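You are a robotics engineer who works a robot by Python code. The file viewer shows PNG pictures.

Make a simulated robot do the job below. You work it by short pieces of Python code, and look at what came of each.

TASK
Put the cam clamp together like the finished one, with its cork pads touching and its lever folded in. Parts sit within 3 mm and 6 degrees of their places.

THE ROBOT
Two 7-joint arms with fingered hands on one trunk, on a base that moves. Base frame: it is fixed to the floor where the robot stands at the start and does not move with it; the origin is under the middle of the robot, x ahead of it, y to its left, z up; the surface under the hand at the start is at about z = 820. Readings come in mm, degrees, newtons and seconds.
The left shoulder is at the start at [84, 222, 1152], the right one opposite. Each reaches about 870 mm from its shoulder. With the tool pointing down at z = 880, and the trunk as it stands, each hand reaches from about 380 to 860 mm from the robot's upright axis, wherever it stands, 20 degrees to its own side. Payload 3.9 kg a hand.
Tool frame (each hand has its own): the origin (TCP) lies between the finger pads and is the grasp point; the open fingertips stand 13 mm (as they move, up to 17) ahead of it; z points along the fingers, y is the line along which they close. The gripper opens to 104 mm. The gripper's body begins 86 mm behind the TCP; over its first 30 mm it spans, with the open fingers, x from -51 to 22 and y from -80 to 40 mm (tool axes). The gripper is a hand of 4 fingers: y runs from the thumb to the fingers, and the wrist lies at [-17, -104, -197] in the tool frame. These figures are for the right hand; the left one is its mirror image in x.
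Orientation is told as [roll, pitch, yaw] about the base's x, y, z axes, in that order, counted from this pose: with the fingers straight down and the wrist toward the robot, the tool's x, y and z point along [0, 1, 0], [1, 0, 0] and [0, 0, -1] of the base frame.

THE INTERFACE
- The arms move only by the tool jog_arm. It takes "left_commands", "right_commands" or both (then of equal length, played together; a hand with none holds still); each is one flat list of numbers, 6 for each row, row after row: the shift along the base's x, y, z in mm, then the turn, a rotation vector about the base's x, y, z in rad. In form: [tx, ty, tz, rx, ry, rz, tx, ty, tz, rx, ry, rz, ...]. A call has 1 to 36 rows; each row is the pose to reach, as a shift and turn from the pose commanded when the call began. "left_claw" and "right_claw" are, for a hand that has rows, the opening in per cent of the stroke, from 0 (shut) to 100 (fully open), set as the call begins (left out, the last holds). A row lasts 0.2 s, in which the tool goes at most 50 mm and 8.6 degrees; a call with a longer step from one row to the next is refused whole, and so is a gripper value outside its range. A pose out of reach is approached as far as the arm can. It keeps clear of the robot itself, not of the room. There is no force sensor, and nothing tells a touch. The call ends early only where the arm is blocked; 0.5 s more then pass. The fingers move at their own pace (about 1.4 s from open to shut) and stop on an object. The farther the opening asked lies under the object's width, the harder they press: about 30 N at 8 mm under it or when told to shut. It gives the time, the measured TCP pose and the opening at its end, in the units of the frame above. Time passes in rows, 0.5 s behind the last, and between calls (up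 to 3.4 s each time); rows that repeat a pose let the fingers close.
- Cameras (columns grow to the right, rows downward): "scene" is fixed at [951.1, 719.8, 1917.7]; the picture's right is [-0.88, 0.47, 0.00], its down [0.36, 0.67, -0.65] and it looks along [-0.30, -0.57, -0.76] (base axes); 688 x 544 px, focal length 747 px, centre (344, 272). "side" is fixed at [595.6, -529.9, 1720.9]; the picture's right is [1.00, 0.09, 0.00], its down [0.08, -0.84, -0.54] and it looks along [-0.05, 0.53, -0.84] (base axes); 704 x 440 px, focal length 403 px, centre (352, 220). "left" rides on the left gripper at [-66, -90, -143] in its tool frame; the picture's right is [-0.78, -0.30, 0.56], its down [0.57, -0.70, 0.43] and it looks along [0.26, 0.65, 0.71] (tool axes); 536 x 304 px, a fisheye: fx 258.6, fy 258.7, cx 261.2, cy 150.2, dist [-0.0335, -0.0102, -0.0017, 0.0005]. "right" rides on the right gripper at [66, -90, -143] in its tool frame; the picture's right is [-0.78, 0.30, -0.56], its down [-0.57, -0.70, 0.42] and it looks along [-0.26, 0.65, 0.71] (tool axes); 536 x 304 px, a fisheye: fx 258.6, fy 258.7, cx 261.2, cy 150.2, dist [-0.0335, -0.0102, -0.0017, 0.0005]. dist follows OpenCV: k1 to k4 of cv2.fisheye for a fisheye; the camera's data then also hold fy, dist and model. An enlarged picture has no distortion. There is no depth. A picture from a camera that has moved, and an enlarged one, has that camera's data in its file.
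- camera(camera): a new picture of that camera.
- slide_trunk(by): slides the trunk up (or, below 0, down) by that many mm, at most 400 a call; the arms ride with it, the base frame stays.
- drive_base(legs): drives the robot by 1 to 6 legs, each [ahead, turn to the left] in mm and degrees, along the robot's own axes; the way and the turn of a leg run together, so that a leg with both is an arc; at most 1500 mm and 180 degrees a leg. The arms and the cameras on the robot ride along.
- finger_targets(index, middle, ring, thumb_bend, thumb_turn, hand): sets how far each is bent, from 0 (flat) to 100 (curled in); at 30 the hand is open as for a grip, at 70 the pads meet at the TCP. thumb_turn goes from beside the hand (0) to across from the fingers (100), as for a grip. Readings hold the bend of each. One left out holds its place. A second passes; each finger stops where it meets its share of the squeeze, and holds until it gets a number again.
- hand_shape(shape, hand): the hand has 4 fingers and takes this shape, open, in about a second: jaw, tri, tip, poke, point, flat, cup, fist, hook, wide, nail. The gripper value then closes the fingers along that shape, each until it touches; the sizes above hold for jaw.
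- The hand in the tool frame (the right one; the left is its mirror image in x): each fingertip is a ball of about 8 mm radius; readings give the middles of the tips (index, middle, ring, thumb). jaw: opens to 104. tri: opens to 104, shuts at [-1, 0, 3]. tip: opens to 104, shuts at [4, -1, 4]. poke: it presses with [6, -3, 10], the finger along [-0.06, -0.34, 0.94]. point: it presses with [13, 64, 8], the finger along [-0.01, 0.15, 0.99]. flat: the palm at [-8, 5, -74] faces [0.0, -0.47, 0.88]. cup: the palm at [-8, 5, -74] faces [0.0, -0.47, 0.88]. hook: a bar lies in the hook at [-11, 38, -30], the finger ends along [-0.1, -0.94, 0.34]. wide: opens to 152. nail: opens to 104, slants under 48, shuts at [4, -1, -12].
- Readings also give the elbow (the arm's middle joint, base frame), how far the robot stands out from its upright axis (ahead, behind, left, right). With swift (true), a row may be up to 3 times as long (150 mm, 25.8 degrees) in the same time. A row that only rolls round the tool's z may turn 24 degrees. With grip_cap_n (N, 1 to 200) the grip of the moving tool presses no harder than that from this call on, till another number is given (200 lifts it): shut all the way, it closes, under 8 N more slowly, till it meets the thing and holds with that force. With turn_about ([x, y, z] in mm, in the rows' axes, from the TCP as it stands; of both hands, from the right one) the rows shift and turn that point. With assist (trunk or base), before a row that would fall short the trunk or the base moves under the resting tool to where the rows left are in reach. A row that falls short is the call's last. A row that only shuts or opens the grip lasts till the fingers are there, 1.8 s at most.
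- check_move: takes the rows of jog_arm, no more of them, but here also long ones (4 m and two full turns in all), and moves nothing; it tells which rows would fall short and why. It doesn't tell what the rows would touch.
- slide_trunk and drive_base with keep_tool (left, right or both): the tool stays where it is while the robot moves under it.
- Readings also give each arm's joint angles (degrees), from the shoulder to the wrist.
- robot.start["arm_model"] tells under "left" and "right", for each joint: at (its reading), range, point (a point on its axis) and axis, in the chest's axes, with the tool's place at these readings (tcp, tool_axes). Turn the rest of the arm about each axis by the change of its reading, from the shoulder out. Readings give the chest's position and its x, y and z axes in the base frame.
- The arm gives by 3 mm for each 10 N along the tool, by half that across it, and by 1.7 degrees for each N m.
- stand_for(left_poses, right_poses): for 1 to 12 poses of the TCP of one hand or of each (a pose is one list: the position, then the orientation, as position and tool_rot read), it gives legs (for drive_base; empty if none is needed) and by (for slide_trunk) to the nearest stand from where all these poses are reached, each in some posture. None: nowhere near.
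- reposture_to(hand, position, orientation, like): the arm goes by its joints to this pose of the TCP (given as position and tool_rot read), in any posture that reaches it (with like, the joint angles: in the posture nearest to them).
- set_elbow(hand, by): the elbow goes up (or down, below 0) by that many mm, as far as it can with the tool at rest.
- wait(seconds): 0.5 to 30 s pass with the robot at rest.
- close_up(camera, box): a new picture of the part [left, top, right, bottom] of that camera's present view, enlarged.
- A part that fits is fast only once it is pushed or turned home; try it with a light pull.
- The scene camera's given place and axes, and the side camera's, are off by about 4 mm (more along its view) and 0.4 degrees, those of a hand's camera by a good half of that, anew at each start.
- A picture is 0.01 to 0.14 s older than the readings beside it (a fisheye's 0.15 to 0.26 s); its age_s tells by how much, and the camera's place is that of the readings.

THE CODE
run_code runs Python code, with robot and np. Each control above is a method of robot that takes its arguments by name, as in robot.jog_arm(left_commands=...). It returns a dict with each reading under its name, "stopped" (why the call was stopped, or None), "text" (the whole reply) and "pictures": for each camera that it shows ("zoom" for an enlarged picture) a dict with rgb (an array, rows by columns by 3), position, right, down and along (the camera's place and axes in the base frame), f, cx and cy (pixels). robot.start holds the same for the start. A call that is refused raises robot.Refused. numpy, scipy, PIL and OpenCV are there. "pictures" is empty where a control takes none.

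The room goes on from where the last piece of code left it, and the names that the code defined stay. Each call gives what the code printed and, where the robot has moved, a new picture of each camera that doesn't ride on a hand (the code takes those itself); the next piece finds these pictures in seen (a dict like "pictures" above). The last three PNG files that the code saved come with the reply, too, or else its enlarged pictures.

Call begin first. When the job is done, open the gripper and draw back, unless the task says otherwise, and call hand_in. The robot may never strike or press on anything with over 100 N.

Request:
begin()

```text
The code runs in /workdir/runs/start0.
clock: 0.0
left_position: [538.3, 186.4, 1067.1]
left_tool_rot: [0.0, 0.0, 0.2]
left_grip_width: 103.8
left_shape: jaw
left_bend: [30.0, 30.0, 30.0, 30.0, 98.0]
left_fingertips: [[-11.6, 58.5, 3.2], [11.3, 60.4, 4.0], [35.2, 60.1, -0.9], [0.4, -60.0, 1.0]]
left_joint angles: [41.7, 51.0, -18.6, 129.4, 48.4, -106.8, 52.9]
left_elbow: [267.9, 413.4, 1041.2]
right_position: [454.2, -227.5, 1157.0]
right_tool_rot: [0.1, -0.1, 0.0]
right_grip_width: 103.8
right_shape: jaw
right_bend: [30.0, 30.0, 30.0, 30.0, 98.0]
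right_fingertips: [[11.3, 59.0, 3.4], [-10.6, 60.1, 3.7], [-35.2, 58.5, 0.3], [-0.2, -59.9, 1.3]]
right_joint angles: [50.9, 93.7, -12.5, 118.1, -89.7, 89.6, -138.5]
right_elbow: [163.9, -493.2, 1213.8]
trunk travel left (down, up): [-600.0, 340.0]
robot x, y, heading: [-4.4, -0.7, -0.1]
stands out: [616.0, 235.0, 493.0, 563.0]
chest position: [-0.3, 0.3, 1147.4]
chest axes: [[1.0, 0.0, -0.0002], [0.0, 1.0, 0.0], [0.0002, 0.0, 1.0]]
at 0 s; pictures: scene, side
```

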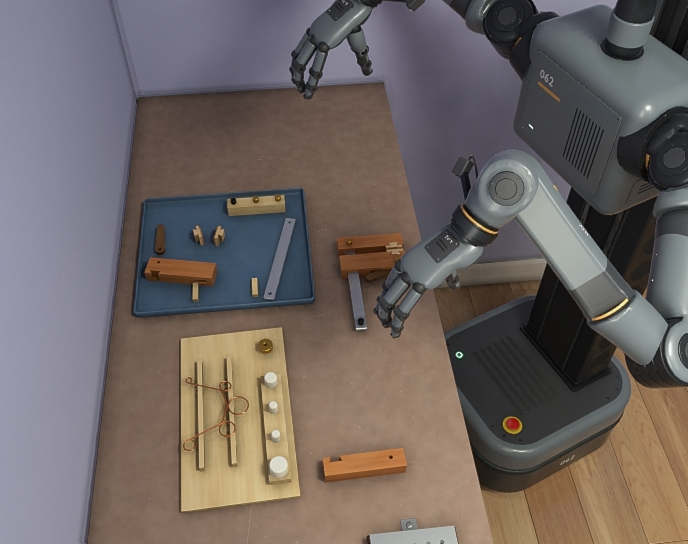

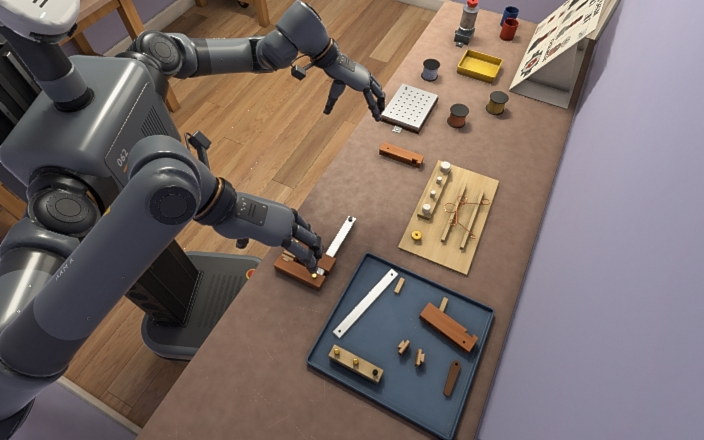

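```python
import os
from PIL import Image
print(robot.start.keys())
def save(p,name,scale=1):
    im=Image.fromarray(np.asarray(p['rgb']).astype(np.uint8))
    if scale!=1: im=im.resize((int(im.width*scale),int(im.height*scale)),Image.LANCZOS)
    im.save(name)
r=robot.close_up(camera='scene',box=[125,175,325,325]); print(r['text']); z1=r['pictures']['zoom']; save(z1,'a.png')
r=robot.close_up(camera='scene',box=[310,215,430,345]); z2=r['pictures']['zoom']; save(z2,'b.png')
r=robot.close_up(camera='scene',box=[305,425,425,505]); z3=r['pictures']['zoom']; save(z3,'c.png')
print({k:v for k,v in z1.items() if k!='rgb'}, z1['rgb'].shape)
```

```text
dict_keys(['stopped', 'text', 'clock', 'left_position', 'left_tool_rot', 'left_grip_width', 'left_shape', 'left_bend', 'left_fingertips', 'left_joint angles', 'left_elbow', 'right_position', 'right_tool_rot', 'right_grip_width', 'right_shape', 'right_bend', 'right_fingertips', 'right_joint angles', 'right_elbow', 'trunk travel left (down, up)', 'robot x, y, heading', 'stands out', 'chest position', 'chest axes', 'pictures', 'arm_model'])
3.44 times; it has an f, cx and cy of its own
{'position': array([ 951.1,  719.8, 1917.7]), 'right': array([-0.8825,  0.4703,  0.    ]), 'down': array([ 0.3584,  0.6725, -0.6475]), 'along': array([-0.3046, -0.5715, -0.762 ]), 'f': 2570.8, 'cx': 753.4, 'cy': 347.7, 'age_s': 0.041} (544, 688, 3)
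at 0 s; pictures: a.png, b.png, c.png
```

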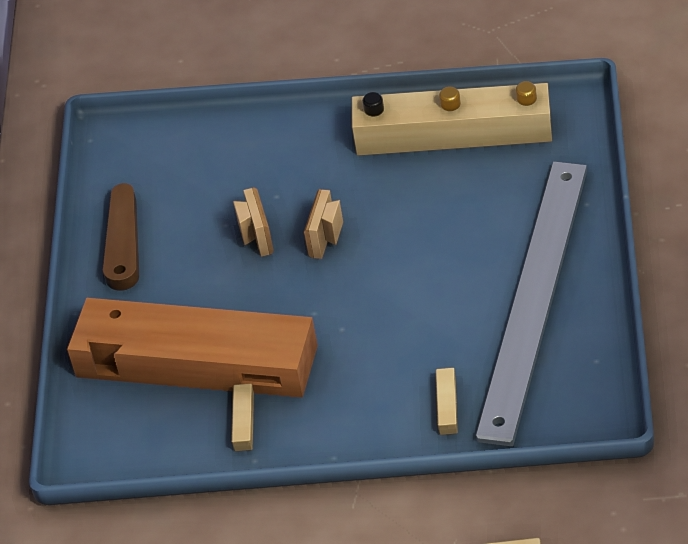

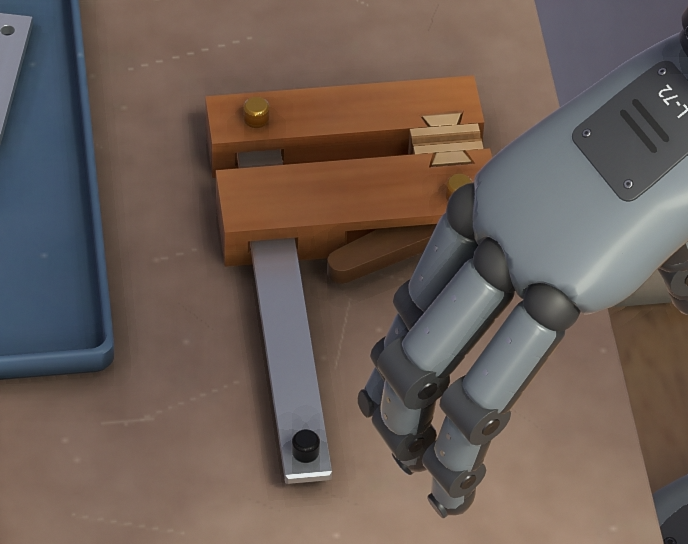

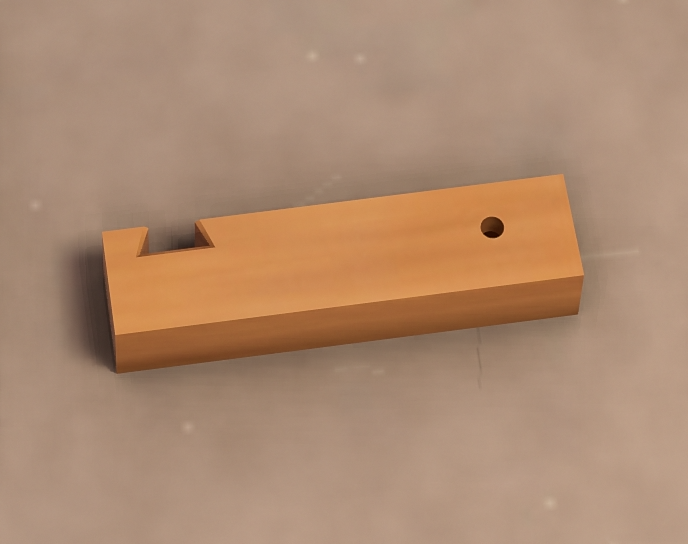

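```python
r=robot.close_up(camera='side',box=[300,245,500,440]); s1=r['pictures']['zoom']; save(s1,'a.png')
r=robot.close_up(camera='side',box=[265,205,375,295]); s2=r['pictures']['zoom']; save(s2,'b.png')
r=robot.close_up(camera='side',box=[365,125,440,185]); s3=r['pictures']['zoom']; save(s3,'c.png')
print(robot.start['arm_model'])
```

```text
{'left': {'at': [41.68, 51.0, -18.64, 129.36, 48.4, -106.81, 52.92], 'range': [[-66.0, 170.0], [-23.0, 147.0], [-147.0, 147.0], [2.0, 144.0], [-164.0, 164.0], [-115.0, 115.0], [-172.0, 172.0]], 'point': [[69.8, 153.6, 0.1], [83.5, 221.6, 5.0], [131.4, 283.6, -32.1], [267.9, 416.4, -107.0], [327.6, 342.0, -46.3], [433.6, 202.3, 117.3], [466.7, 202.3, 73.3]], 'axis': [[0.0, -0.9553, -0.2955], [0.7468, -0.1965, 0.6354], [-0.5526, -0.7149, 0.4284], [0.112, -0.573, -0.8118], [-0.2881, 0.7631, -0.5784], [-0.6368, -0.6038, -0.4794], [-0.6013, -0.0003, 0.7991]], 'slides': [False, False, False, False, False, False, False], 'tcp': [537.9, 185.6, -79.3], 'tool_axes': [[-0.001, 1.0, -0.0004], [1.0, 0.001, -0.0007], [-0.0007, -0.0004, -1.0]]}, 'right': {'at': [50.9, 93.69, -12.5, 118.06, -89.7, 89.56, -138.5], 'range': [[-66.0, 170.0], [-23.0, 147.0], [-147.0, 147.0], [2.0, 144.0], [-164.0, 164.0], [-115.0, 115.0], [-172.0, 172.0]], 'point': [[69.8, -153.5, 0.1], [85.8, -220.8, 7.3], [101.5, -305.1, 20.1], [161.3, -495.0, 67.1], [242.7, -445.0, 127.6], [349.7, -245.2, 206.1], [382.8, -245.2, 162.2]], 'axis': [[0.0, -0.9553, 0.2956], [-0.6305, -0.2294, -0.7415], [0.1812, -0.9724, 0.1468], [-0.6003, 0.0088, 0.7997], [0.6021, 0.6631, 0.4447], [-0.5294, 0.7485, -0.3993], [0.6022, 0.0001, -0.7983]], 'slides': [False, False, False, False, False, False, False], 'tcp': [454.2, -228.4, 9.6], 'tool_axes': [[-0.0006, 1.0, -0.0003], [1.0, 0.0006, 0.0005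], [0.0005, -0.0003, -1.0]]}}
at 0 s; pictures: a.png, b.png, c.png
```

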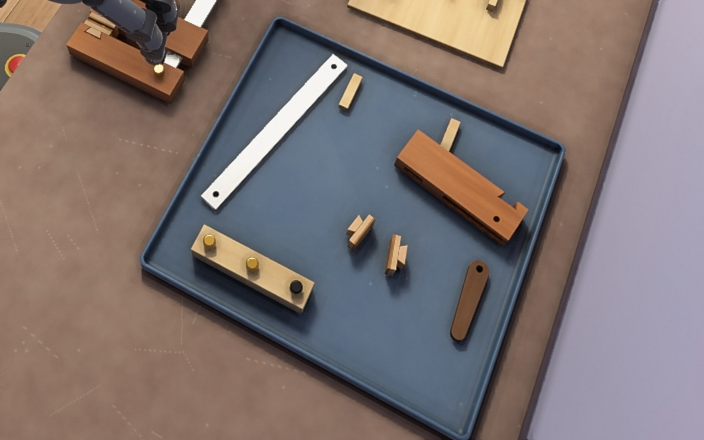

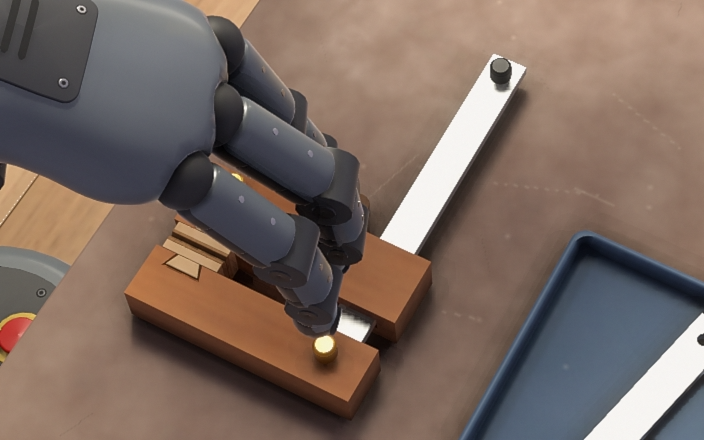

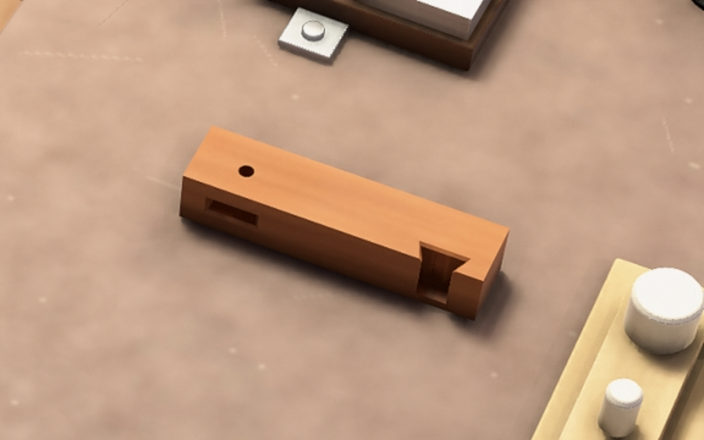

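```python
import cv2
from scipy.spatial.transform import Rotation as Rot
def ray(p,u,v):
    R=np.array([p['right'],p['down'],p['along']]).T
    if p.get('dist') is not None and 'fish' in str(p.get('model','')):
        K=np.array([[p['f'],0,p['cx']],[0,p.get('fy',p['f']),p['cy']],[0,0,1.]])
        xy=cv2.fisheye.undistortPoints(np.array([[[u,v]]],float),K,np.array(p['dist'],float))[0,0]
        d=np.array([xy[0],xy[1],1])
    else:
        d=np.array([(u-p['cx'])/p['f'],(v-p['cy'])/p.get('fy',p['f']),1])
    d=R@d
    return np.array(p['position'],float),d/np.linalg.norm(d)
def onz(p,u,v,z):
    o,d=ray(p,u,v); return o+d*(z-o[2])/d[2]
def proj(p,X):
    R=np.array([p['right'],p['down'],p['along']])
    c=R@(np.array(X,float)-p['position'])
    if p.get('dist') is not None and 'fish' in str(p.get('model','')):
        K=np.array([[p['f'],0,p['cx']],[0,p.get('fy',p['f']),p['cy']],[0,0,1.]])
        return cv2.fisheye.distortPoints(np.array([[[c[0]/c[2],c[1]/c[2]]]]),K,np.array(p['dist'],float))[0,0]
    return np.array([p['cx']+p['f']*c[0]/c[2],p['cy']+p.get('fy',p['f'])*c[1]/c[2]])
def tri(*obs):
    A=np.zeros((3,3));b=np.zeros(3);rs=[]
    for p,u,v in obs:
        o,d=ray(p,u,v);M=np.eye(3)-np.outer(d,d);A+=M;b+=M@o;rs.append((o,M))
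    X=np.linalg.solve(A,b)
    return X,[float(np.linalg.norm(M@(X-o))) for o,M in rs]
np.set_printoptions(precision=1,suppress=True)
print('bar holes',tri((z1,566,176),(s1,215,194)),tri((z1,498,421),(s1,334,66)))
print('pins',tri((z1,373,100),(s1,296,286)),tri((z1,450,94),(s1,252,263)),tri((z1,526,89),(s1,209,240)))
print('slide jaw hole',tri((z1,115,314),(s1,496,219)))
print('lever hole',tri((z1,120,269),(s1,479,268)))
print('fixed jaw hole',tri((z3,492,227),(s3,246,171)))
print('fixed jaw corners',tri((z3,563,174),(s3,184,177)),tri((z3,583,275),(s3,213,128)),tri((z3,115,333),(s3,509,229)),tri((z3,103,231),(s3,482,279)))
print('model pin',tri((z2,256,107),(s2,324,345)),tri((z2,306,440),(s2,500,68)))
```

```text
bar holes (array([ 547.3, -261.8,  832.8]), [4.965735062019381, 4.965735062019634]) (array([ 658.7, -112.8,  831.6]), [4.8980740889221535, 4.8980740889221615])
pins (array([ 630.9, -346.6,  859.6]), [4.904952095154225, 4.904952095154348]) (array([ 589.2, -330.1,  859.8]), [4.575790851901065, 4.575790851901131]) (array([ 547.7, -313.2,  859.7]), [4.652528151604309, 4.652528151604387])
slide jaw hole (array([ 818. , -266.1,  849.4]), [5.665084385796222, 5.6650843857960265])
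lever hole (array([ 802.8, -309.7,  835.9]), [5.634142559484795, 5.634142559484829])
fixed jaw hole (array([630.5, 282.4, 841.4]), [4.2918626643534585, 4.291862664353241])
fixed jaw corners (array([605.6, 277.6, 840.9]), [3.7639883356607933, 3.763988335660805]) (array([615.9, 305.6, 840.2]), [3.886905863501065, 3.8869058635012257]) (array([734.8, 261.8, 841.3]), [4.646665384045498, 4.646665384045361]) (array([724.3, 234.3, 842.2]), [4.763976650190644, 4.76397665019054])
model pin (array([ 475.5, -143.5,  854.3]), [4.278188211629186, 4.27818821162921]) (array([543.7,  28.2, 843. ]), [4.116801277821353, 4.1168012778213985])
at 0 s; pictures: none, as the robot has not moved
```

```python
R0=np.array([[0,1,0],[1,0,0],[0,0,-1.]]).T
def rpy2R(r): return Rot.from_euler('xyz',r,degrees=True).as_matrix()@R0
def R2rpy(R): return Rot.from_matrix(R@R0.T).as_euler('xyz',degrees=True)
S={'last':robot.start}
CMD={h:[np.array(robot.start[h+'_position'],float),rpy2R(robot.start[h+'_tool_rot'])] for h in('left','right')}
def pose(h,r=None):
    r=r or S['last']; return np.array(r[h+'_position'],float),rpy2R(r[h+'_tool_rot'])
def sync(h):
    CMD[h]=list(pose(h))
def st(h,r=None):
    r=r or S['last']
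    print(h,'pos',np.array(r[h+'_position']),'rot',np.array(r[h+'_tool_rot']),'w',r[h+'_grip_width'],'| cmd',CMD[h][0],R2rpy(CMD[h][1]),'| stop',r['stopped'],'t',r['clock'])
def rows_to(h,p,R,step=35,ang=6.5,n=None,start=None):
    p0,Rc=CMD[h]
    ps,Rs=start if start is not None else (p0,Rc)
    dp=np.array(p,float)-ps; rv=Rot.from_matrix(R@Rs.T).as_rotvec()
    if n is None: n=max(1,int(np.ceil(np.linalg.norm(dp)/step)),int(np.ceil(np.degrees(np.linalg.norm(rv))/ang)))
    out=[]
    for i in range(1,n+1):
        t=i/n
        Ri=Rot.from_rotvec(rv*t).as_matrix()@Rs
        out.append(list(ps+dp*t-p0)+list(Rot.from_matrix(Ri@Rc.T).as_rotvec()))
    return out
def flat(rows): return [float(x) for r in rows for x in r]
def move(h,p=None,R=None,claw=None,step=35,ang=6.5,hold=0,quiet=False,**kw):
    if p is None: p=CMD[h][0]
    if R is None: R=CMD[h][1]
    R=np.array(R,float)
    if R.shape==(3,): R=rpy2R(R)
    p=np.array(p,float)
    while True:
        rows=rows_to(h,p,R,step,ang)
        part=len(rows)+hold>36
        if part: rows=rows[:min(30,len(rows))]
        else: rows=rows+[rows[-1]]*hold
        a={h+'_commands':flat(rows)}
        if claw is not None: a[h+'_claw']=claw
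        r=robot.jog_arm(**a,**kw); S['last']=r
        l=rows[-1]
        CMD[h]=[CMD[h][0]+np.array(l[:3]),Rot.from_rotvec(l[3:]).as_matrix()@CMD[h][1]]
        if r['stopped']:
            print('STOPPED',r['stopped']); print(r['text']); sync(h); break
        if not part: break
    if not quiet: st(h)
    return r
def rel(h,d,**kw): return move(h,CMD[h][0]+np.array(d,float),**kw)
def chk(h,p,R):
    R=np.array(R,float)
    if R.shape==(3,): R=rpy2R(R)
    rows=rows_to(h,p,R,step=100,ang=20)
    return robot.check_move(**{h+'_commands':flat(rows)})['text']
def cam(c):
    return robot.camera(camera=c)['pictures'][c]
def zoom(c,box):
    return robot.close_up(camera=c,box=[int(round(b)) for b in box])['pictures']['zoom']
r=move('left',[500,400,1100]); print(r['text'])
r=move('right',[450,-400,1157])
m1=zoom('scene',[320,220,420,340]); save(m1,'a.png')
m2=zoom('side',[265,205,375,295]); save(m2,'b.png')
```

```text
left pos [ 498.6  400.9 1099.5] rot [-0.1  0.   0.1] w 103.8 | cmd [ 500.  400. 1100.] [0.  0.  0.2] | stop None t 2.0
clock: 2.0
left_position: [498.6, 400.9, 1099.5]
left_tool_rot: [-0.1, 0.0, 0.1]
left_grip_width: 103.8
left_shape: jaw
left_bend: [30.0, 30.0, 30.0, 30.0, 98.0]
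left_fingertips: [[-11.6, 58.5, 3.2], [11.3, 60.4, 4.0], [35.2, 60.1, -0.9], [0.4, -60.0, 1.0]]
left_joint angles: [15.0, 65.5, 20.9, 123.5, 67.1, -100.2, 26.2]
left_elbow: [149.3, 486.8, 1054.2]
right_position: [454.6, -227.9, 1156.7]
right_tool_rot: [0.1, -0.1, 0.0]
right_grip_width: 103.8
right_shape: jaw
right_bend: [30.0, 30.0, 30.0, 30.0, 98.0]
right_fingertips: [[11.3, 59.0, 3.4], [-10.6, 60.1, 3.7], [-35.2, 58.5, 0.3], [-0.2, -59.9, 1.3]]
right_joint angles: [50.6, 93.8, -12.5, 118.2, -89.7, 89.3, -138.5]
right_elbow: [160.6, -497.9, 1214.4]
left joints allow a turn about the tool's z of: [110.0, -70.0]
trunk travel left (down, up): [-600.0, 340.0]
robot x, y, heading: [-4.4, -0.7, -0.1]
stands out: [576.0, 235.0, 564.0, 563.0]
chest position: [0.3, -0.6, 1148.0]
chest axes: [[1.0, 0.0, -0.0003], [0.0, 1.0, 0.0004], [0.0003, -0.0004, 1.0]]
STOPPED stopped in row 5 (right hand): the arm was blocked; the commanded pose is now the measured one
clock: 3.6
left_position: [498.4, 401.3, 1099.9]
left_tool_rot: [0.0, 0.0, 0.2]
left_grip_width: 103.8
left_shape: jaw
left_bend: [30.0, 30.0, 30.0, 30.0, 98.0]
left_fingertips: [[-11.6, 58.5, 3.2], [11.3, 60.4, 4.0], [35.2, 60.1, -0.9], [0.4, -60.0, 1.0]]
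left_joint angles: [15.3, 65.7, 20.8, 123.4, 67.2, -100.3, 26.3]
left_elbow: [149.7, 486.0, 1053.1]
right_position: [451.1, -362.7, 1155.1]
right_tool_rot: [0.4, -0.2, 0.2]
right_grip_width: 103.9
right_shape: jaw
right_bend: [30.0, 30.0, 30.0, 30.0, 98.0]
right_fingertips: [[11.3, 59.0, 3.4], [-10.6, 60.1, 3.7], [-35.1, 59.9, -0.2], [-0.2, -59.9, 1.3]]
right_joint angles: [7.4, 84.4, 33.3, 108.2, -94.4, 94.6, -163.0]
right_elbow: [110.0, -513.5, 1139.0]
right joints allow a turn about the tool's z of: [120.0, 0.0]
trunk travel left (down, up): [-600.0, 340.0]
robot x, y, heading: [-4.4, -0.7, -0.1]
stands out: [576.0, 235.0, 564.0, 575.0]
chest position: [0.8, 1.6, 1147.4]
chest axes: [[1.0, -0.0001, -0.0001], [0.0001, 1.0, -0.0004], [0.0001, 0.0004, 1.0]]
stopped in row 5 (right hand): the arm was blocked; the commanded pose is now the measured one
right pos [ 451.1 -362.7 1155.1] rot [ 0.4 -0.2  0.2] w 103.9 | cmd [ 451.1 -362.7 1155.1] [ 0.4 -0.2  0.2] | stop stopped in row 5 (right hand): the arm was blocked; the commanded pose is now the measured one t 3.6
at 4 s; pictures: scene, side, a.png, b.png
```

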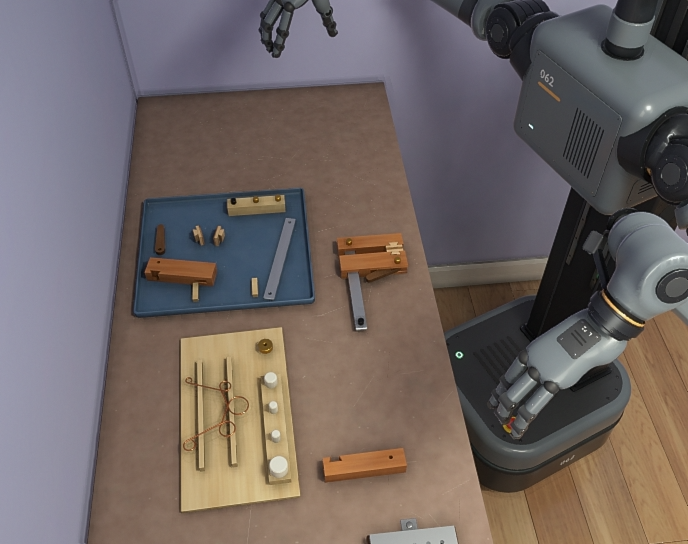

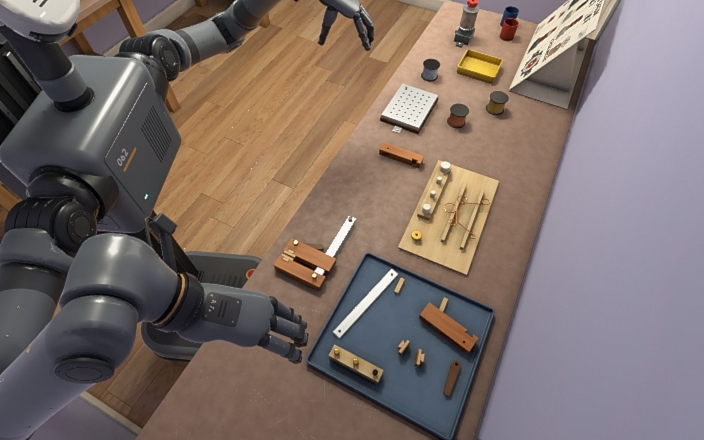

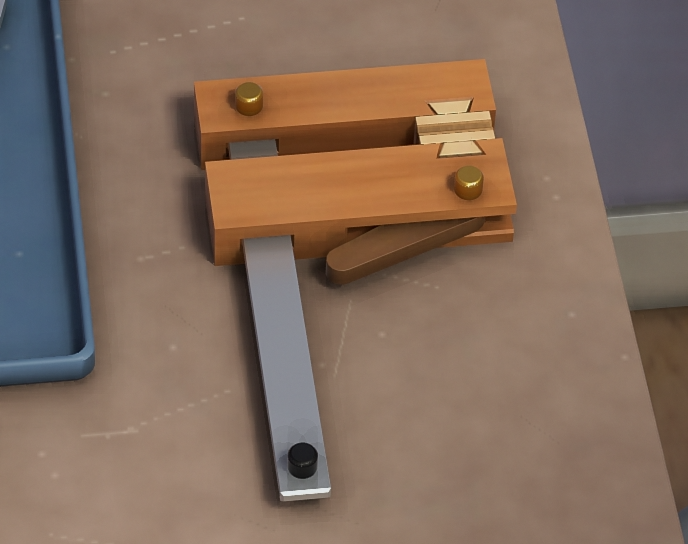

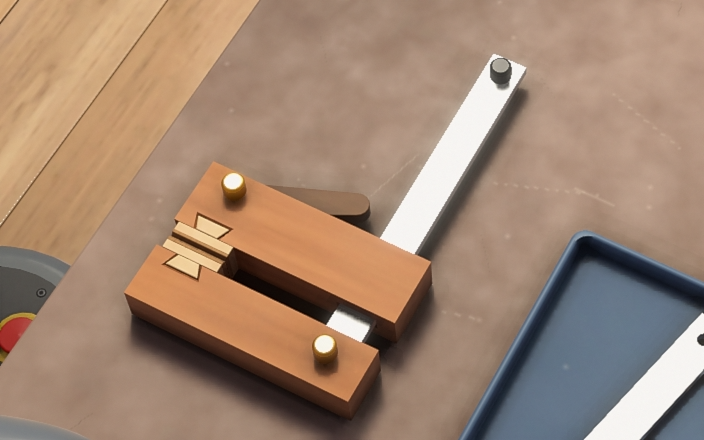

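```python
sc=seen['scene']; sd=seen['side']
for uv in [(385,82),(137,97),(410,190),(492,540),(88,540)]:
    print(uv,onz(sc,*uv,820))
for uv in [(432,288),(530,280)]:
    print('floor',uv,onz(sc,*uv,0))
for uv in [(140,437),(480,437),(445,2),(300,205)]:
    print('side',uv,onz(sd,*uv,820))
print('floor side',onz(sd,65,385,0),onz(sd,130,435,0))
```

```text
(385, 82) [ 135.  -597.1  820. ]
(137, 97) [ 692.  -825.5  820. ]
(410, 190) [ 280.9 -239.4  820. ]
(492, 540) [563.7 457.9 820. ]
(88, 540) [1090.5  177.2  820. ]
floor (432, 288) [ -39.7 -520.3    0. ]
floor (530, 280) [-346.8 -395.6    0. ]
side (140, 437) [ 173.1 -502.2  820. ]
side (480, 437) [ 841.  -440.9  820. ]
side (445, 2) [ 821.7 1115.   820. ]
side (300, 205) [398.3  76.5 820. ]
floor side [-579.8 -325.7    0. ] [-251.5 -473.9    0. ]
at 4 s; pictures: none, as the robot has not moved
```

```python
import time
th=np.radians(-22.3)
U=np.array([np.cos(th),np.sin(th),0]);V=np.array([-np.sin(th),np.cos(th),0]);Z=np.array([0,0,1.])
def T(u,v,z): return U*u+V*v+Z*z
def uv(p): return np.array([U@p,V@p,p[2]])
def elb(r=None):
    r=r or S['last']; print('elbows uvz L',uv(np.array(r['left_elbow'])),'R',uv(np.array(r['right_elbow'])),'joints L',r['left_joint angles'],'R',r['right_joint angles'])
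r=move('right',[480,-280,1155],[0,0,0],step=15); elb()
r=move('right',[520,-200,1120],[0,0,0],step=20); elb()
for q in [(447,330),(530,297),(630,380),(520,465),(478,460),(459,354),(512,424)]:
    print(q,onz(sc,*q,220))
b1=zoom('scene',[420,270,660,510]); save(b1,'a.png')
b2=zoom('side',[110,210,310,400]); save(b2,'b.png')
```

```text
right pos [ 481.8 -280.9 1156.4] rot [-0.1  0.3 -0.1] w 103.9 | cmd [ 480. -280. 1155.] [-0.  0. -0.] | stop None t 5.3
elbows uvz L [ -43.8  505.  1053.3] R [ 319.5 -409.9 1213.4] joints L [15.2, 65.7, 20.8, 123.5, 67.2, -100.3, 26.3] R [37.7, 97.2, -4.1, 110.9, -88.2, 84.6, -148.9]
right pos [ 522.  -200.1 1121.6] rot [-0.1  0.3 -0.1] w 103.9 | cmd [ 520. -200. 1120.] [-0.  0. -0.] | stop None t 6.7
elbows uvz L [ -43.8  505.  1053.3] R [ 397.  -344.7 1174.7] joints L [15.2, 65.7, 20.8, 123.5, 67.2, -100.3, 26.3] R [59.6, 77.4, -25.0, 110.9, -104.5, 91.9, -137.7]
(447, 330) [ 118.4 -230.1  220. ]
(530, 297) [-158.6 -216.   220. ]
(630, 380) [-220.7  135.8  220. ]
(520, 465) [184.  195.3 220. ]
(478, 460) [267.  136.1 220. ]
(459, 354) [ 133.7 -147.   220. ]
(512, 424) [134.1  94.8 220. ]
at 7 s; pictures: scene, side, a.png, b.png
```

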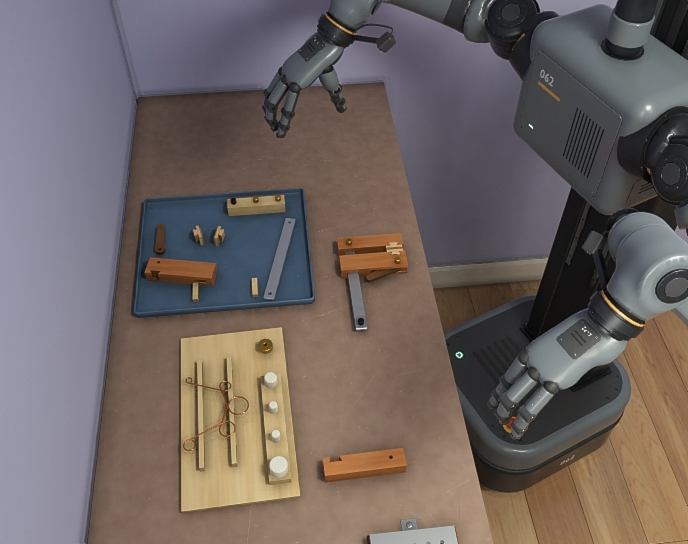

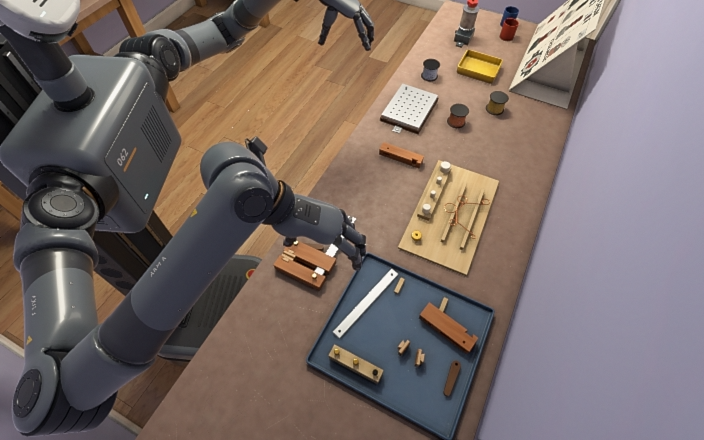

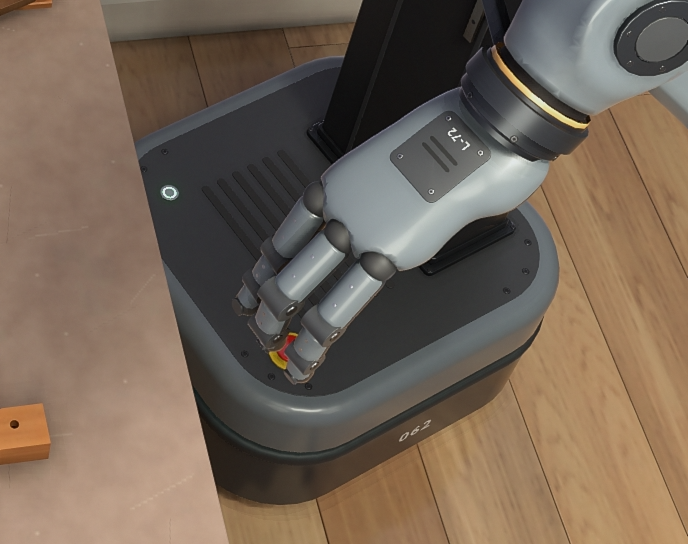

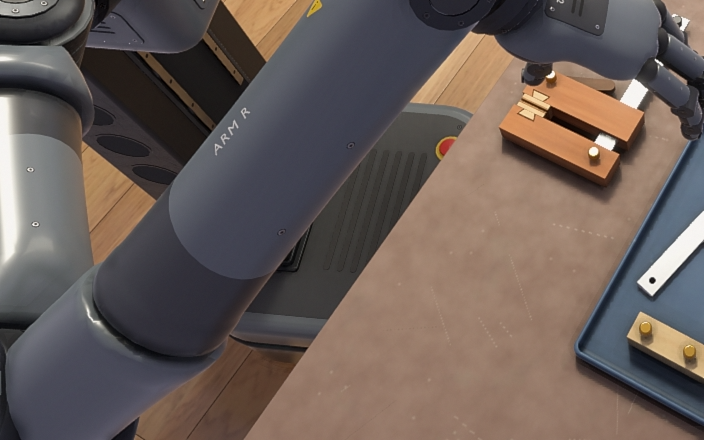

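```python
for q in [(90,55),(265,25),(150,20),(30,100)]: print(q,uv(onz(sd,*q,0)))
r=robot.drive_base(legs=[[0,60],[250,0],[0,-82.3]]); S['last']=r; print(r['text'])
sync('left');sync('right'); elb()
b=r['robot x, y, heading']; print(uv(np.array([b[0],b[1],0])))
```

```text
(90, 55) [-1962.6  1065.1     0. ]
(265, 25) [-1099.8  1911.6     0. ]
(150, 20) [-1889.5  1571.1     0. ]
(30, 100) [-1947.1   565.4     0. ]
clock: 14.7
left_position: [750.3, 368.8, 1101.0]
left_tool_rot: [-0.1, 0.1, -24.5]
left_grip_width: 103.8
left_shape: jaw
left_bend: [30.0, 30.0, 30.0, 30.0, 98.0]
left_fingertips: [[-11.6, 58.5, 3.2], [11.3, 60.4, 4.0], [35.2, 60.1, -0.9], [0.4, -60.0, 1.0]]
left_joint angles: [15.2, 65.7, 20.8, 123.5, 67.2, -100.3, 26.3]
left_elbow: [468.3, 590.4, 1050.6]
right_position: [519.8, -187.7, 1121.4]
right_tool_rot: [-0.2, 0.2, -24.9]
right_grip_width: 103.9
right_shape: jaw
right_bend: [30.0, 30.0, 30.0, 30.0, 98.0]
right_fingertips: [[11.3, 59.0, 3.4], [-10.6, 60.1, 3.7], [-35.1, 59.9, -0.2], [-0.2, -59.9, 1.3]]
right_joint angles: [59.6, 77.4, -25.1, 110.9, -104.7, 92.0, -137.3]
right_elbow: [146.4, -313.0, 1179.6]
trunk travel left (down, up): [-601.0, 339.0]
robot x, y, heading: [128.6, 210.4, -24.5]
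stands out: [598.0, 240.0, 564.0, 545.0]
chest position: [130.3, 211.3, 1148.0]
chest axes: [[0.9094, -0.416, -0.0002], [0.416, 0.9094, -0.0004], [0.0003, 0.0003, 1.0]]
elbows uvz L [ 209.2  723.9 1050.6] R [ 254.2 -234.  1179.6] joints L [15.2, 65.7, 20.8, 123.5, 67.2, -100.3, 26.3] R [59.6, 77.4, -25.1, 110.9, -104.7, 92.0, -137.3]
[ 39.1 243.5   0. ]
at 15 s; pictures: scene, side
```

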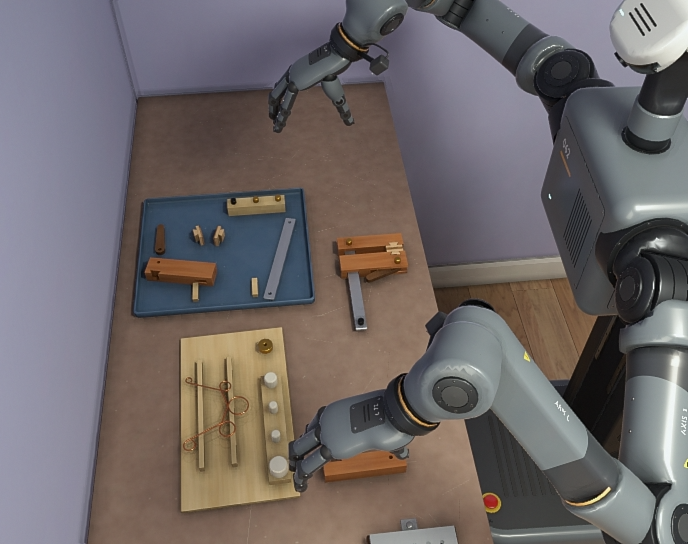

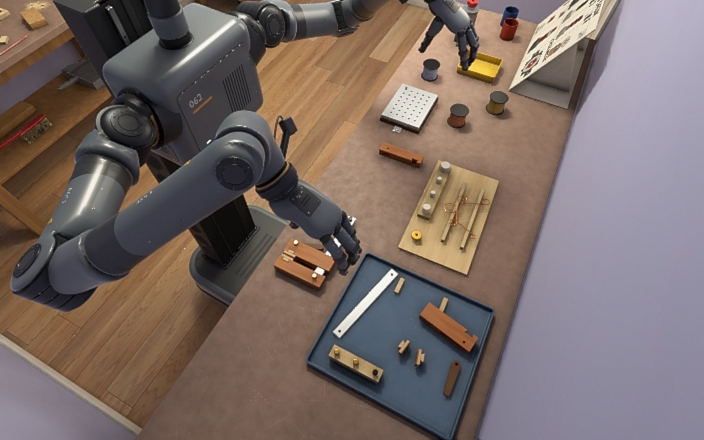

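```python
B=np.array([U,V,Z]).T   # table->base
def toT(p):
    q=dict(p)
    for k in('position','right','down','along'): q[k]=B.T@np.array(p[k],float)
    # orthonormalise
    M=np.array([q['right'],q['down'],q['along']]); a,_,b=np.linalg.svd(M); M=a@b
    q['right'],q['down'],q['along']=M
    return q
def tp(h,r=None):
    p,R=pose(h,r); return B.T@p,B.T@R
def cp(h): return B.T@CMD[h][0],B.T@CMD[h][1]
def st(h,r=None):
    r=r or S['last']; p,R=tp(h,r); c,Rc=cp(h)
    print(h,'pos',p,'rot',R2rpy(R),'w',r[h+'_grip_width'],'| cmd',c,R2rpy(Rc),'| J',np.round(r[h+'_joint angles']).astype(int),'elb',np.round(uv(np.array(r[h+'_elbow']))),'| stop',r['stopped'],'t',r['clock'])
def asR(R):
    R=np.array(R,float)
    return rpy2R(R) if R.shape==(3,) else R
def mv(h,p=None,R=None,**kw):
    return move(h,None if p is None else B@np.array(p,float),None if R is None else B@asR(R),**kw)
def dv(h,d,**kw): return mv(h,cp(h)[0]+np.array(d,float),**kw)
def ck(h,p,R): return chk(h,B@np.array(p,float),B@asR(R))
def cam(c):
    p=toT(robot.camera(camera=c)['pictures'][c]); p['cam']=c
    if c in('left','right'): p['tp']=tp(c)
    return p
def zoom(c,box):
    p=toT(robot.close_up(camera=c,box=[int(round(b)) for b in box])['pictures']['zoom']); p['cam']=c
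    if c in('left','right'): p['tp']=tp(c)
    return p
print(ck('right',[430,60,950],[0,0,0]))
mv('right',[430,60,950],[0,0,0],step=25)
h1=cam('right'); save(h1,'a.png',2); print({k:v for k,v in h1.items() if k!='rgb'})
```

```text
every row is in reach
right fingertips at the last pose, as now bent (base frame): [[480.0, -120.0, 946.0], [472.0, -141.0, 945.0], [463.0, -164.0, 949.0], [365.0, -85.0, 948.0]]
right pos [431.   61.4 950.5] rot [ 0.  -0.4 -0.2] w 103.9 | cmd [430.  60. 950.] [-0.  0. -0.] | J [  33   90  -25  144 -117   74 -115] elb [ 179. -264. 1168.] | stop None t 16.9
{'position': array([ 339.7,  126.7, 1092.7]), 'right': array([ 0.3, -0.8,  0.6]), 'down': array([-0.7, -0.6, -0.4]), 'along': array([ 0.7, -0.3, -0.7]), 'f': 258.6, 'cx': 261.2, 'cy': 150.2, 'fy': 258.7, 'dist': array([-0., -0., -0.,  0.]), 'model': 'fisheye', 'age_s': 0.196, 'cam': 'right', 'tp': (array([431. ,  61.4, 950.5]), array([[ 0.,  1.,  0.],
       [ 1., -0., -0.],
       [ 0.,  0., -1.]]))}
at 17 s; pictures: scene, side, a.png
```

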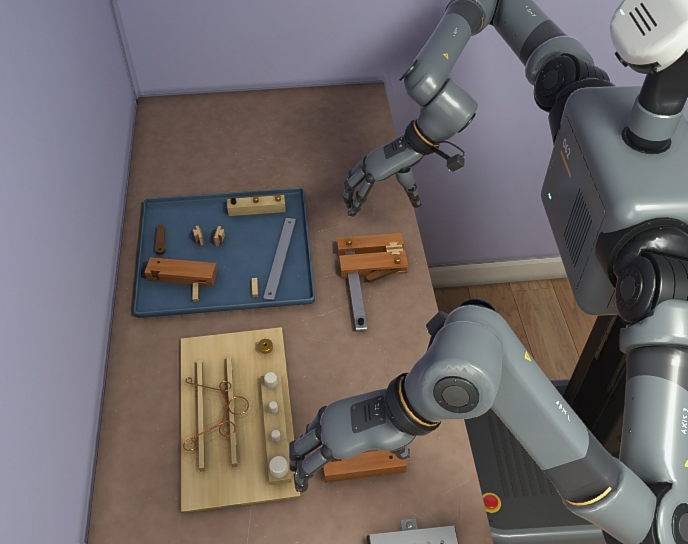

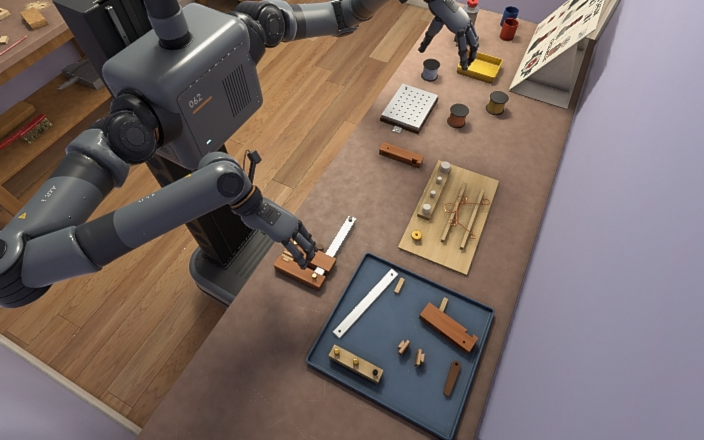

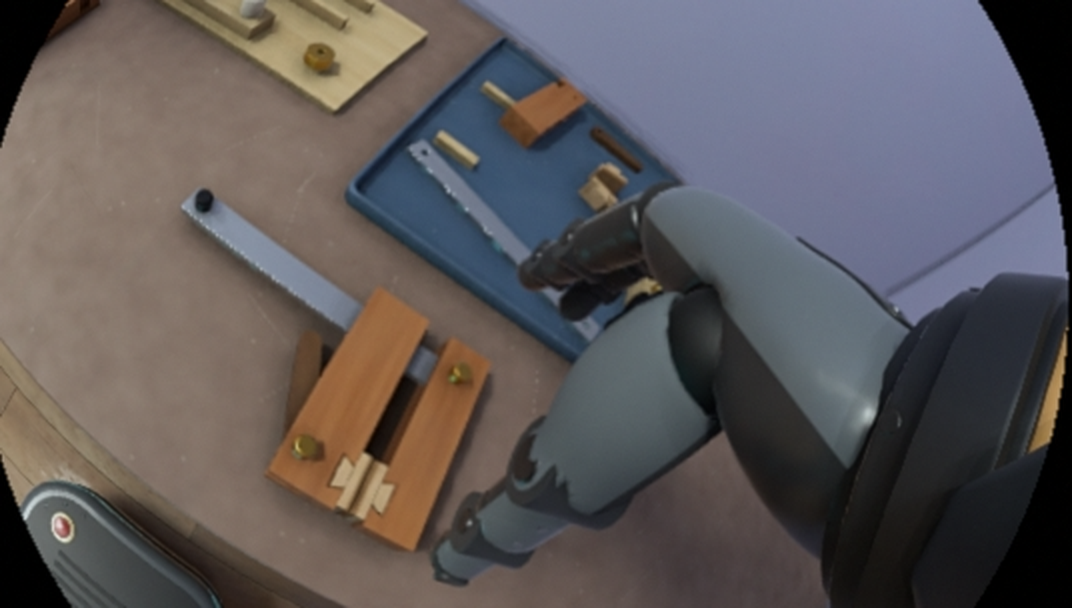

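```python
def zat(c,X,half=45,asp=None):
    """zoom camera c about table point X; half = half width in px of the full view"""
    p=cam(c); u,v=proj(p,X); H,W=p['rgb'].shape[:2]
    hw=half; hh=half*H/W if asp is None else half*asp
    u=np.clip(u,hw,W-hw); v=np.clip(v,hh,H-hh)
    return zoom(c,[u-hw,v-hh,u+hw,v+hh])
mv('right',[440,60,905],[0,0,0],step=20)
h1=cam('right'); save(h1,'a.png',2)
g1=zat('right',[440,75,842],90); save(g1,'b.png',2); print({k:v for k,v in g1.items() if k!='rgb'},g1['rgb'].shape)
g2=zat('right',[400,75,842],45); save(g2,'c.png',2)
```

```text
right pos [439.7  60.9 903.6] rot [-0.  -0.2 -0.1] w 103.9 | cmd [440.  60. 905.] [ 0.  0. -0.] | J [  30   85  -32  141 -128   72 -114] elb [ 183. -267. 1135.] | stop None t 18.0
{'position': array([ 350.4,  127.1, 1046.4]), 'right': array([ 0.3, -0.8,  0.6]), 'down': array([-0.7, -0.6, -0.4]), 'along': array([ 0.6, -0.3, -0.7]), 'f': 634.2, 'cx': 440.6, 'cy': 82.3, 'age_s': 0.176, 'cam': 'right', 'tp': (array([439.7,  60.9, 903.6]), array([[ 0.,  1.,  0.],
       [ 1., -0., -0.],
       [-0.,  0., -1.]]))} (536, 536, 3)
at 18 s; pictures: scene, side, a.png, b.png, c.png
```

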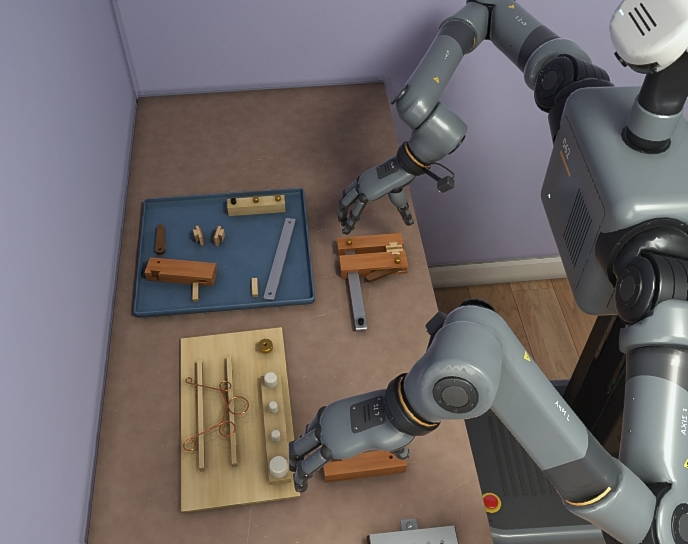

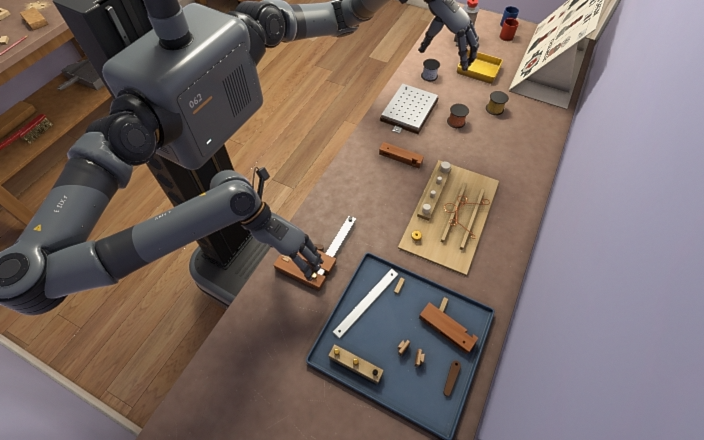

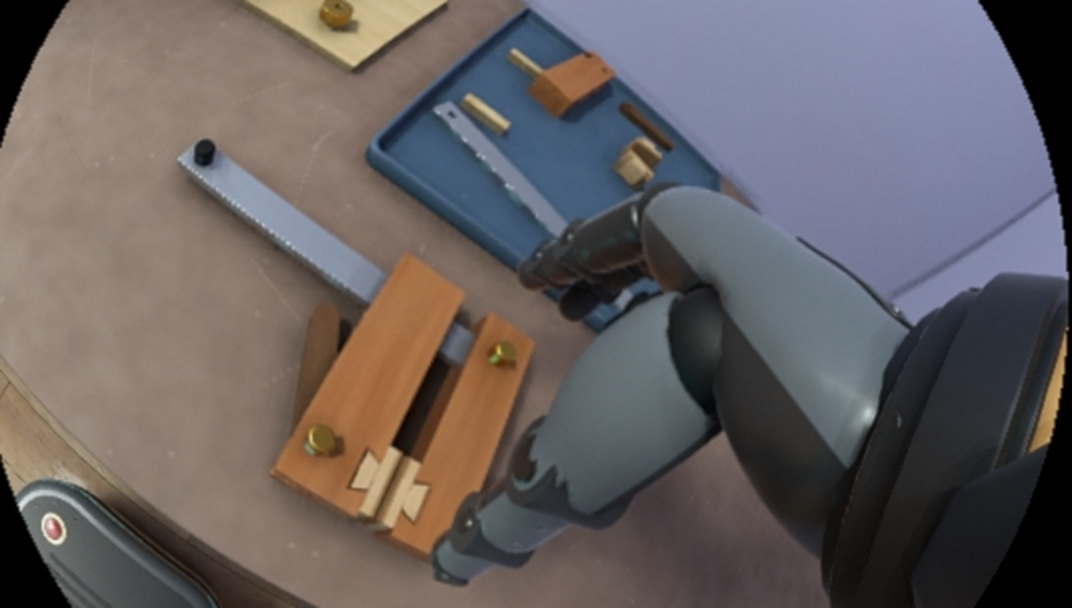

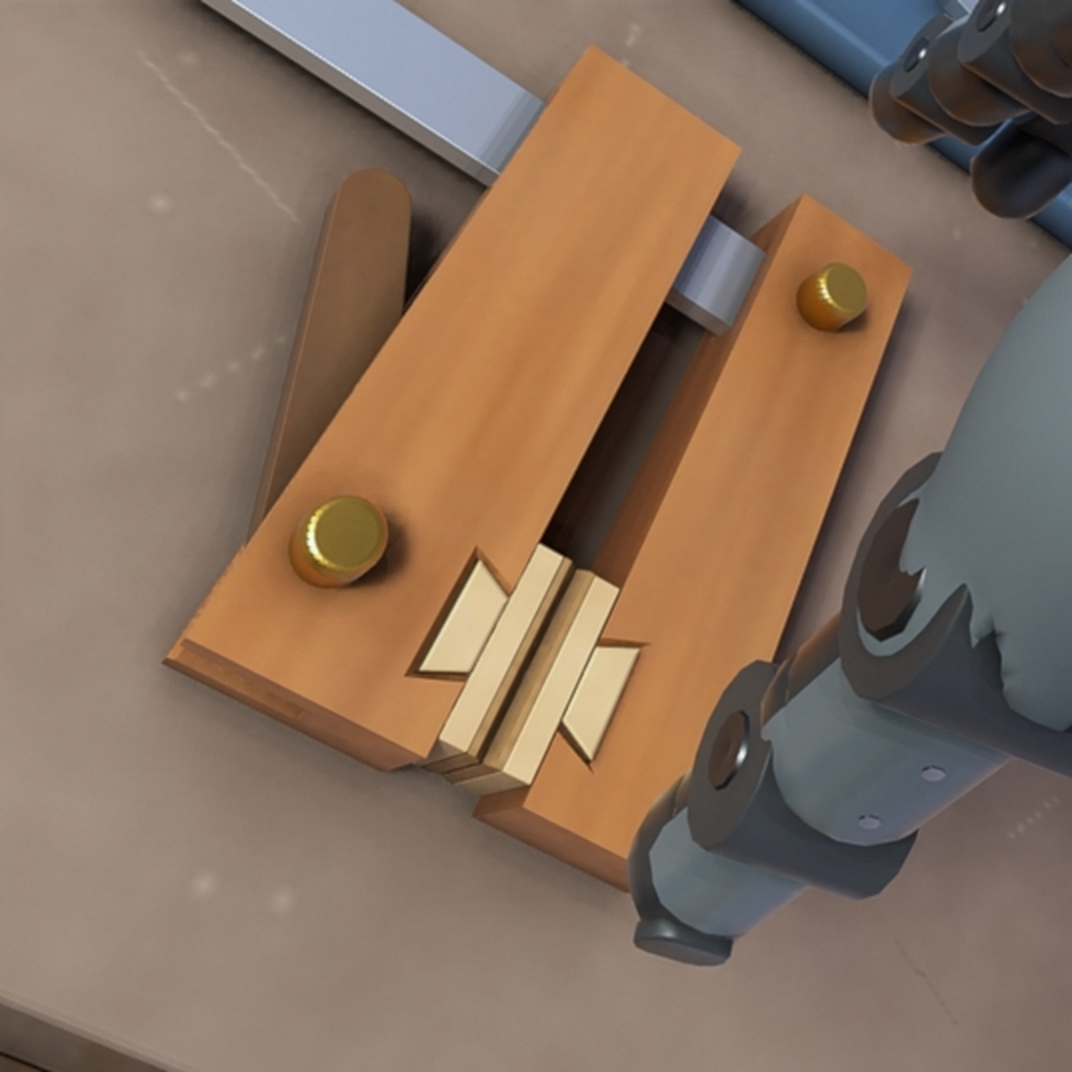

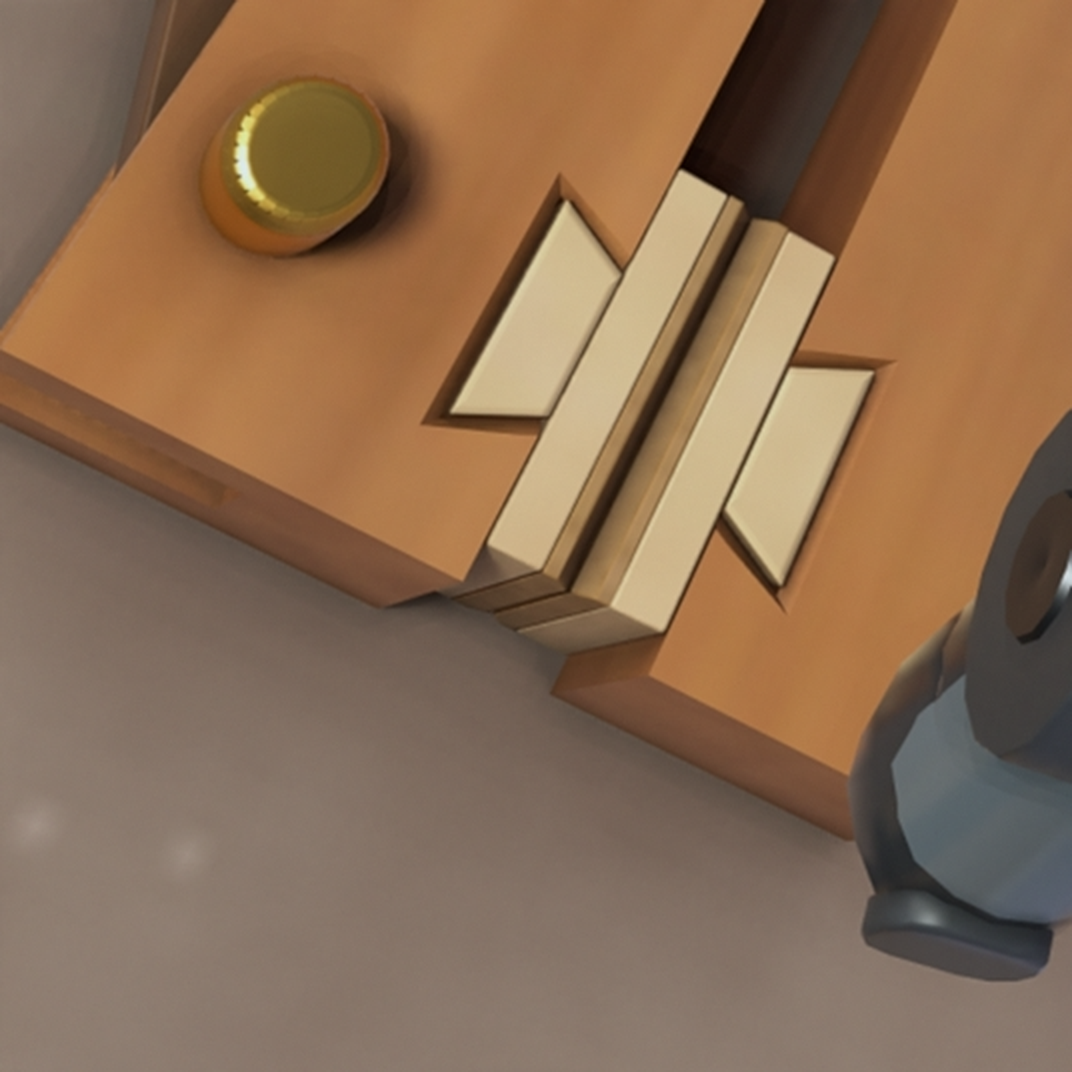

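```python
print(S['last']['text'])
VW={'r0':g1,'r0b':g2}
for p,R in [([440,60,905],[0,0,45]),([440,60,905],[0,0,90]),([440,60,905],[0,0,-30]),([440,60,905],[0,0,-60]),([440,60,905],[0,-25,0]),([440,60,905],[0,25,0]),([440,60,905],[25,0,0]),([440,60,905],[-25,0,0])]:
    print(p,R,ck('right',p,R).split('\n')[:-1])
```

```text
clock: 18.0
left_position: [749.6, 367.7, 1100.9]
left_tool_rot: [-0.1, 0.1, -24.5]
left_grip_width: 103.8
left_shape: jaw
left_bend: [30.0, 30.0, 30.0, 30.0, 98.0]
left_fingertips: [[-11.6, 58.5, 3.2], [11.3, 60.4, 4.0], [35.2, 60.1, -0.9], [0.4, -60.0, 1.0]]
left_joint angles: [15.2, 65.7, 20.8, 123.5, 67.2, -100.3, 26.3]
left_elbow: [467.1, 591.1, 1050.9]
right_position: [429.9, -110.5, 903.6]
right_tool_rot: [0.0, -0.2, -22.4]
right_grip_width: 103.9
right_shape: jaw
right_bend: [30.0, 30.0, 30.0, 30.0, 98.0]
right_fingertips: [[11.3, 59.0, 3.4], [-10.6, 60.1, 3.7], [-35.1, 59.9, -0.2], [-0.2, -59.9, 1.3]]
right_joint angles: [30.1, 84.9, -32.1, 141.4, -127.5, 72.3, -114.1]
right_elbow: [68.6, -316.2, 1134.9]
right joints allow a turn about the tool's z of: [310.0, -30.0]
trunk travel left (down, up): [-601.0, 339.0]
robot x, y, heading: [128.6, 210.4, -24.4]
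stands out: [576.0, 240.0, 564.0, 566.0]
chest position: [130.2, 210.9, 1148.0]
chest axes: [[0.9098, -0.4151, -0.0003], [0.4151, 0.9098, 0.0], [0.0002, -0.0001, 1.0]]
[440, 60, 905] [0, 0, 45] ['right hand would fall short: row 3 (row 3: joint 7 at its end (1 is at the shoulder); short by 0.0 mm and 7.0 degrees; another posture of the arm reaches the last pose; with assist the robot looks for a place from which the rows are in reach)']
[440, 60, 905] [0, 0, 90] ['right hand would fall short: row 3, 4, 5 (row 3: joint 7 at its end (1 is at the shoulder); short by 0.0 mm and 15.0 degrees; another posture of the arm reaches the last pose; with assist the robot looks for a place from which the rows are in reach)']
[440, 60, 905] [0, 0, -30] ['every row is in reach']
[440, 60, 905] [0, 0, -60] ['every row is in reach']
[440, 60, 905] [0, -25, 0] ['right hand would fall short: row 1, 2 (row 1: joint 4 at its end (1 is at the shoulder); short by 1.0 mm and 8.0 degrees; the last pose is in reach with the trunk moved by 50.0 mm; with assist the robot looks for a place from which the rows are in reach)']
[440, 60, 905] [0, 25, 0] ['every row is in reach']
[440, 60, 905] [25, 0, 0] ['every row is in reach']
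[440, 60, 905] [-25, 0, 0] ['every row is in reach']
at 18 s; pictures: scene, side
```

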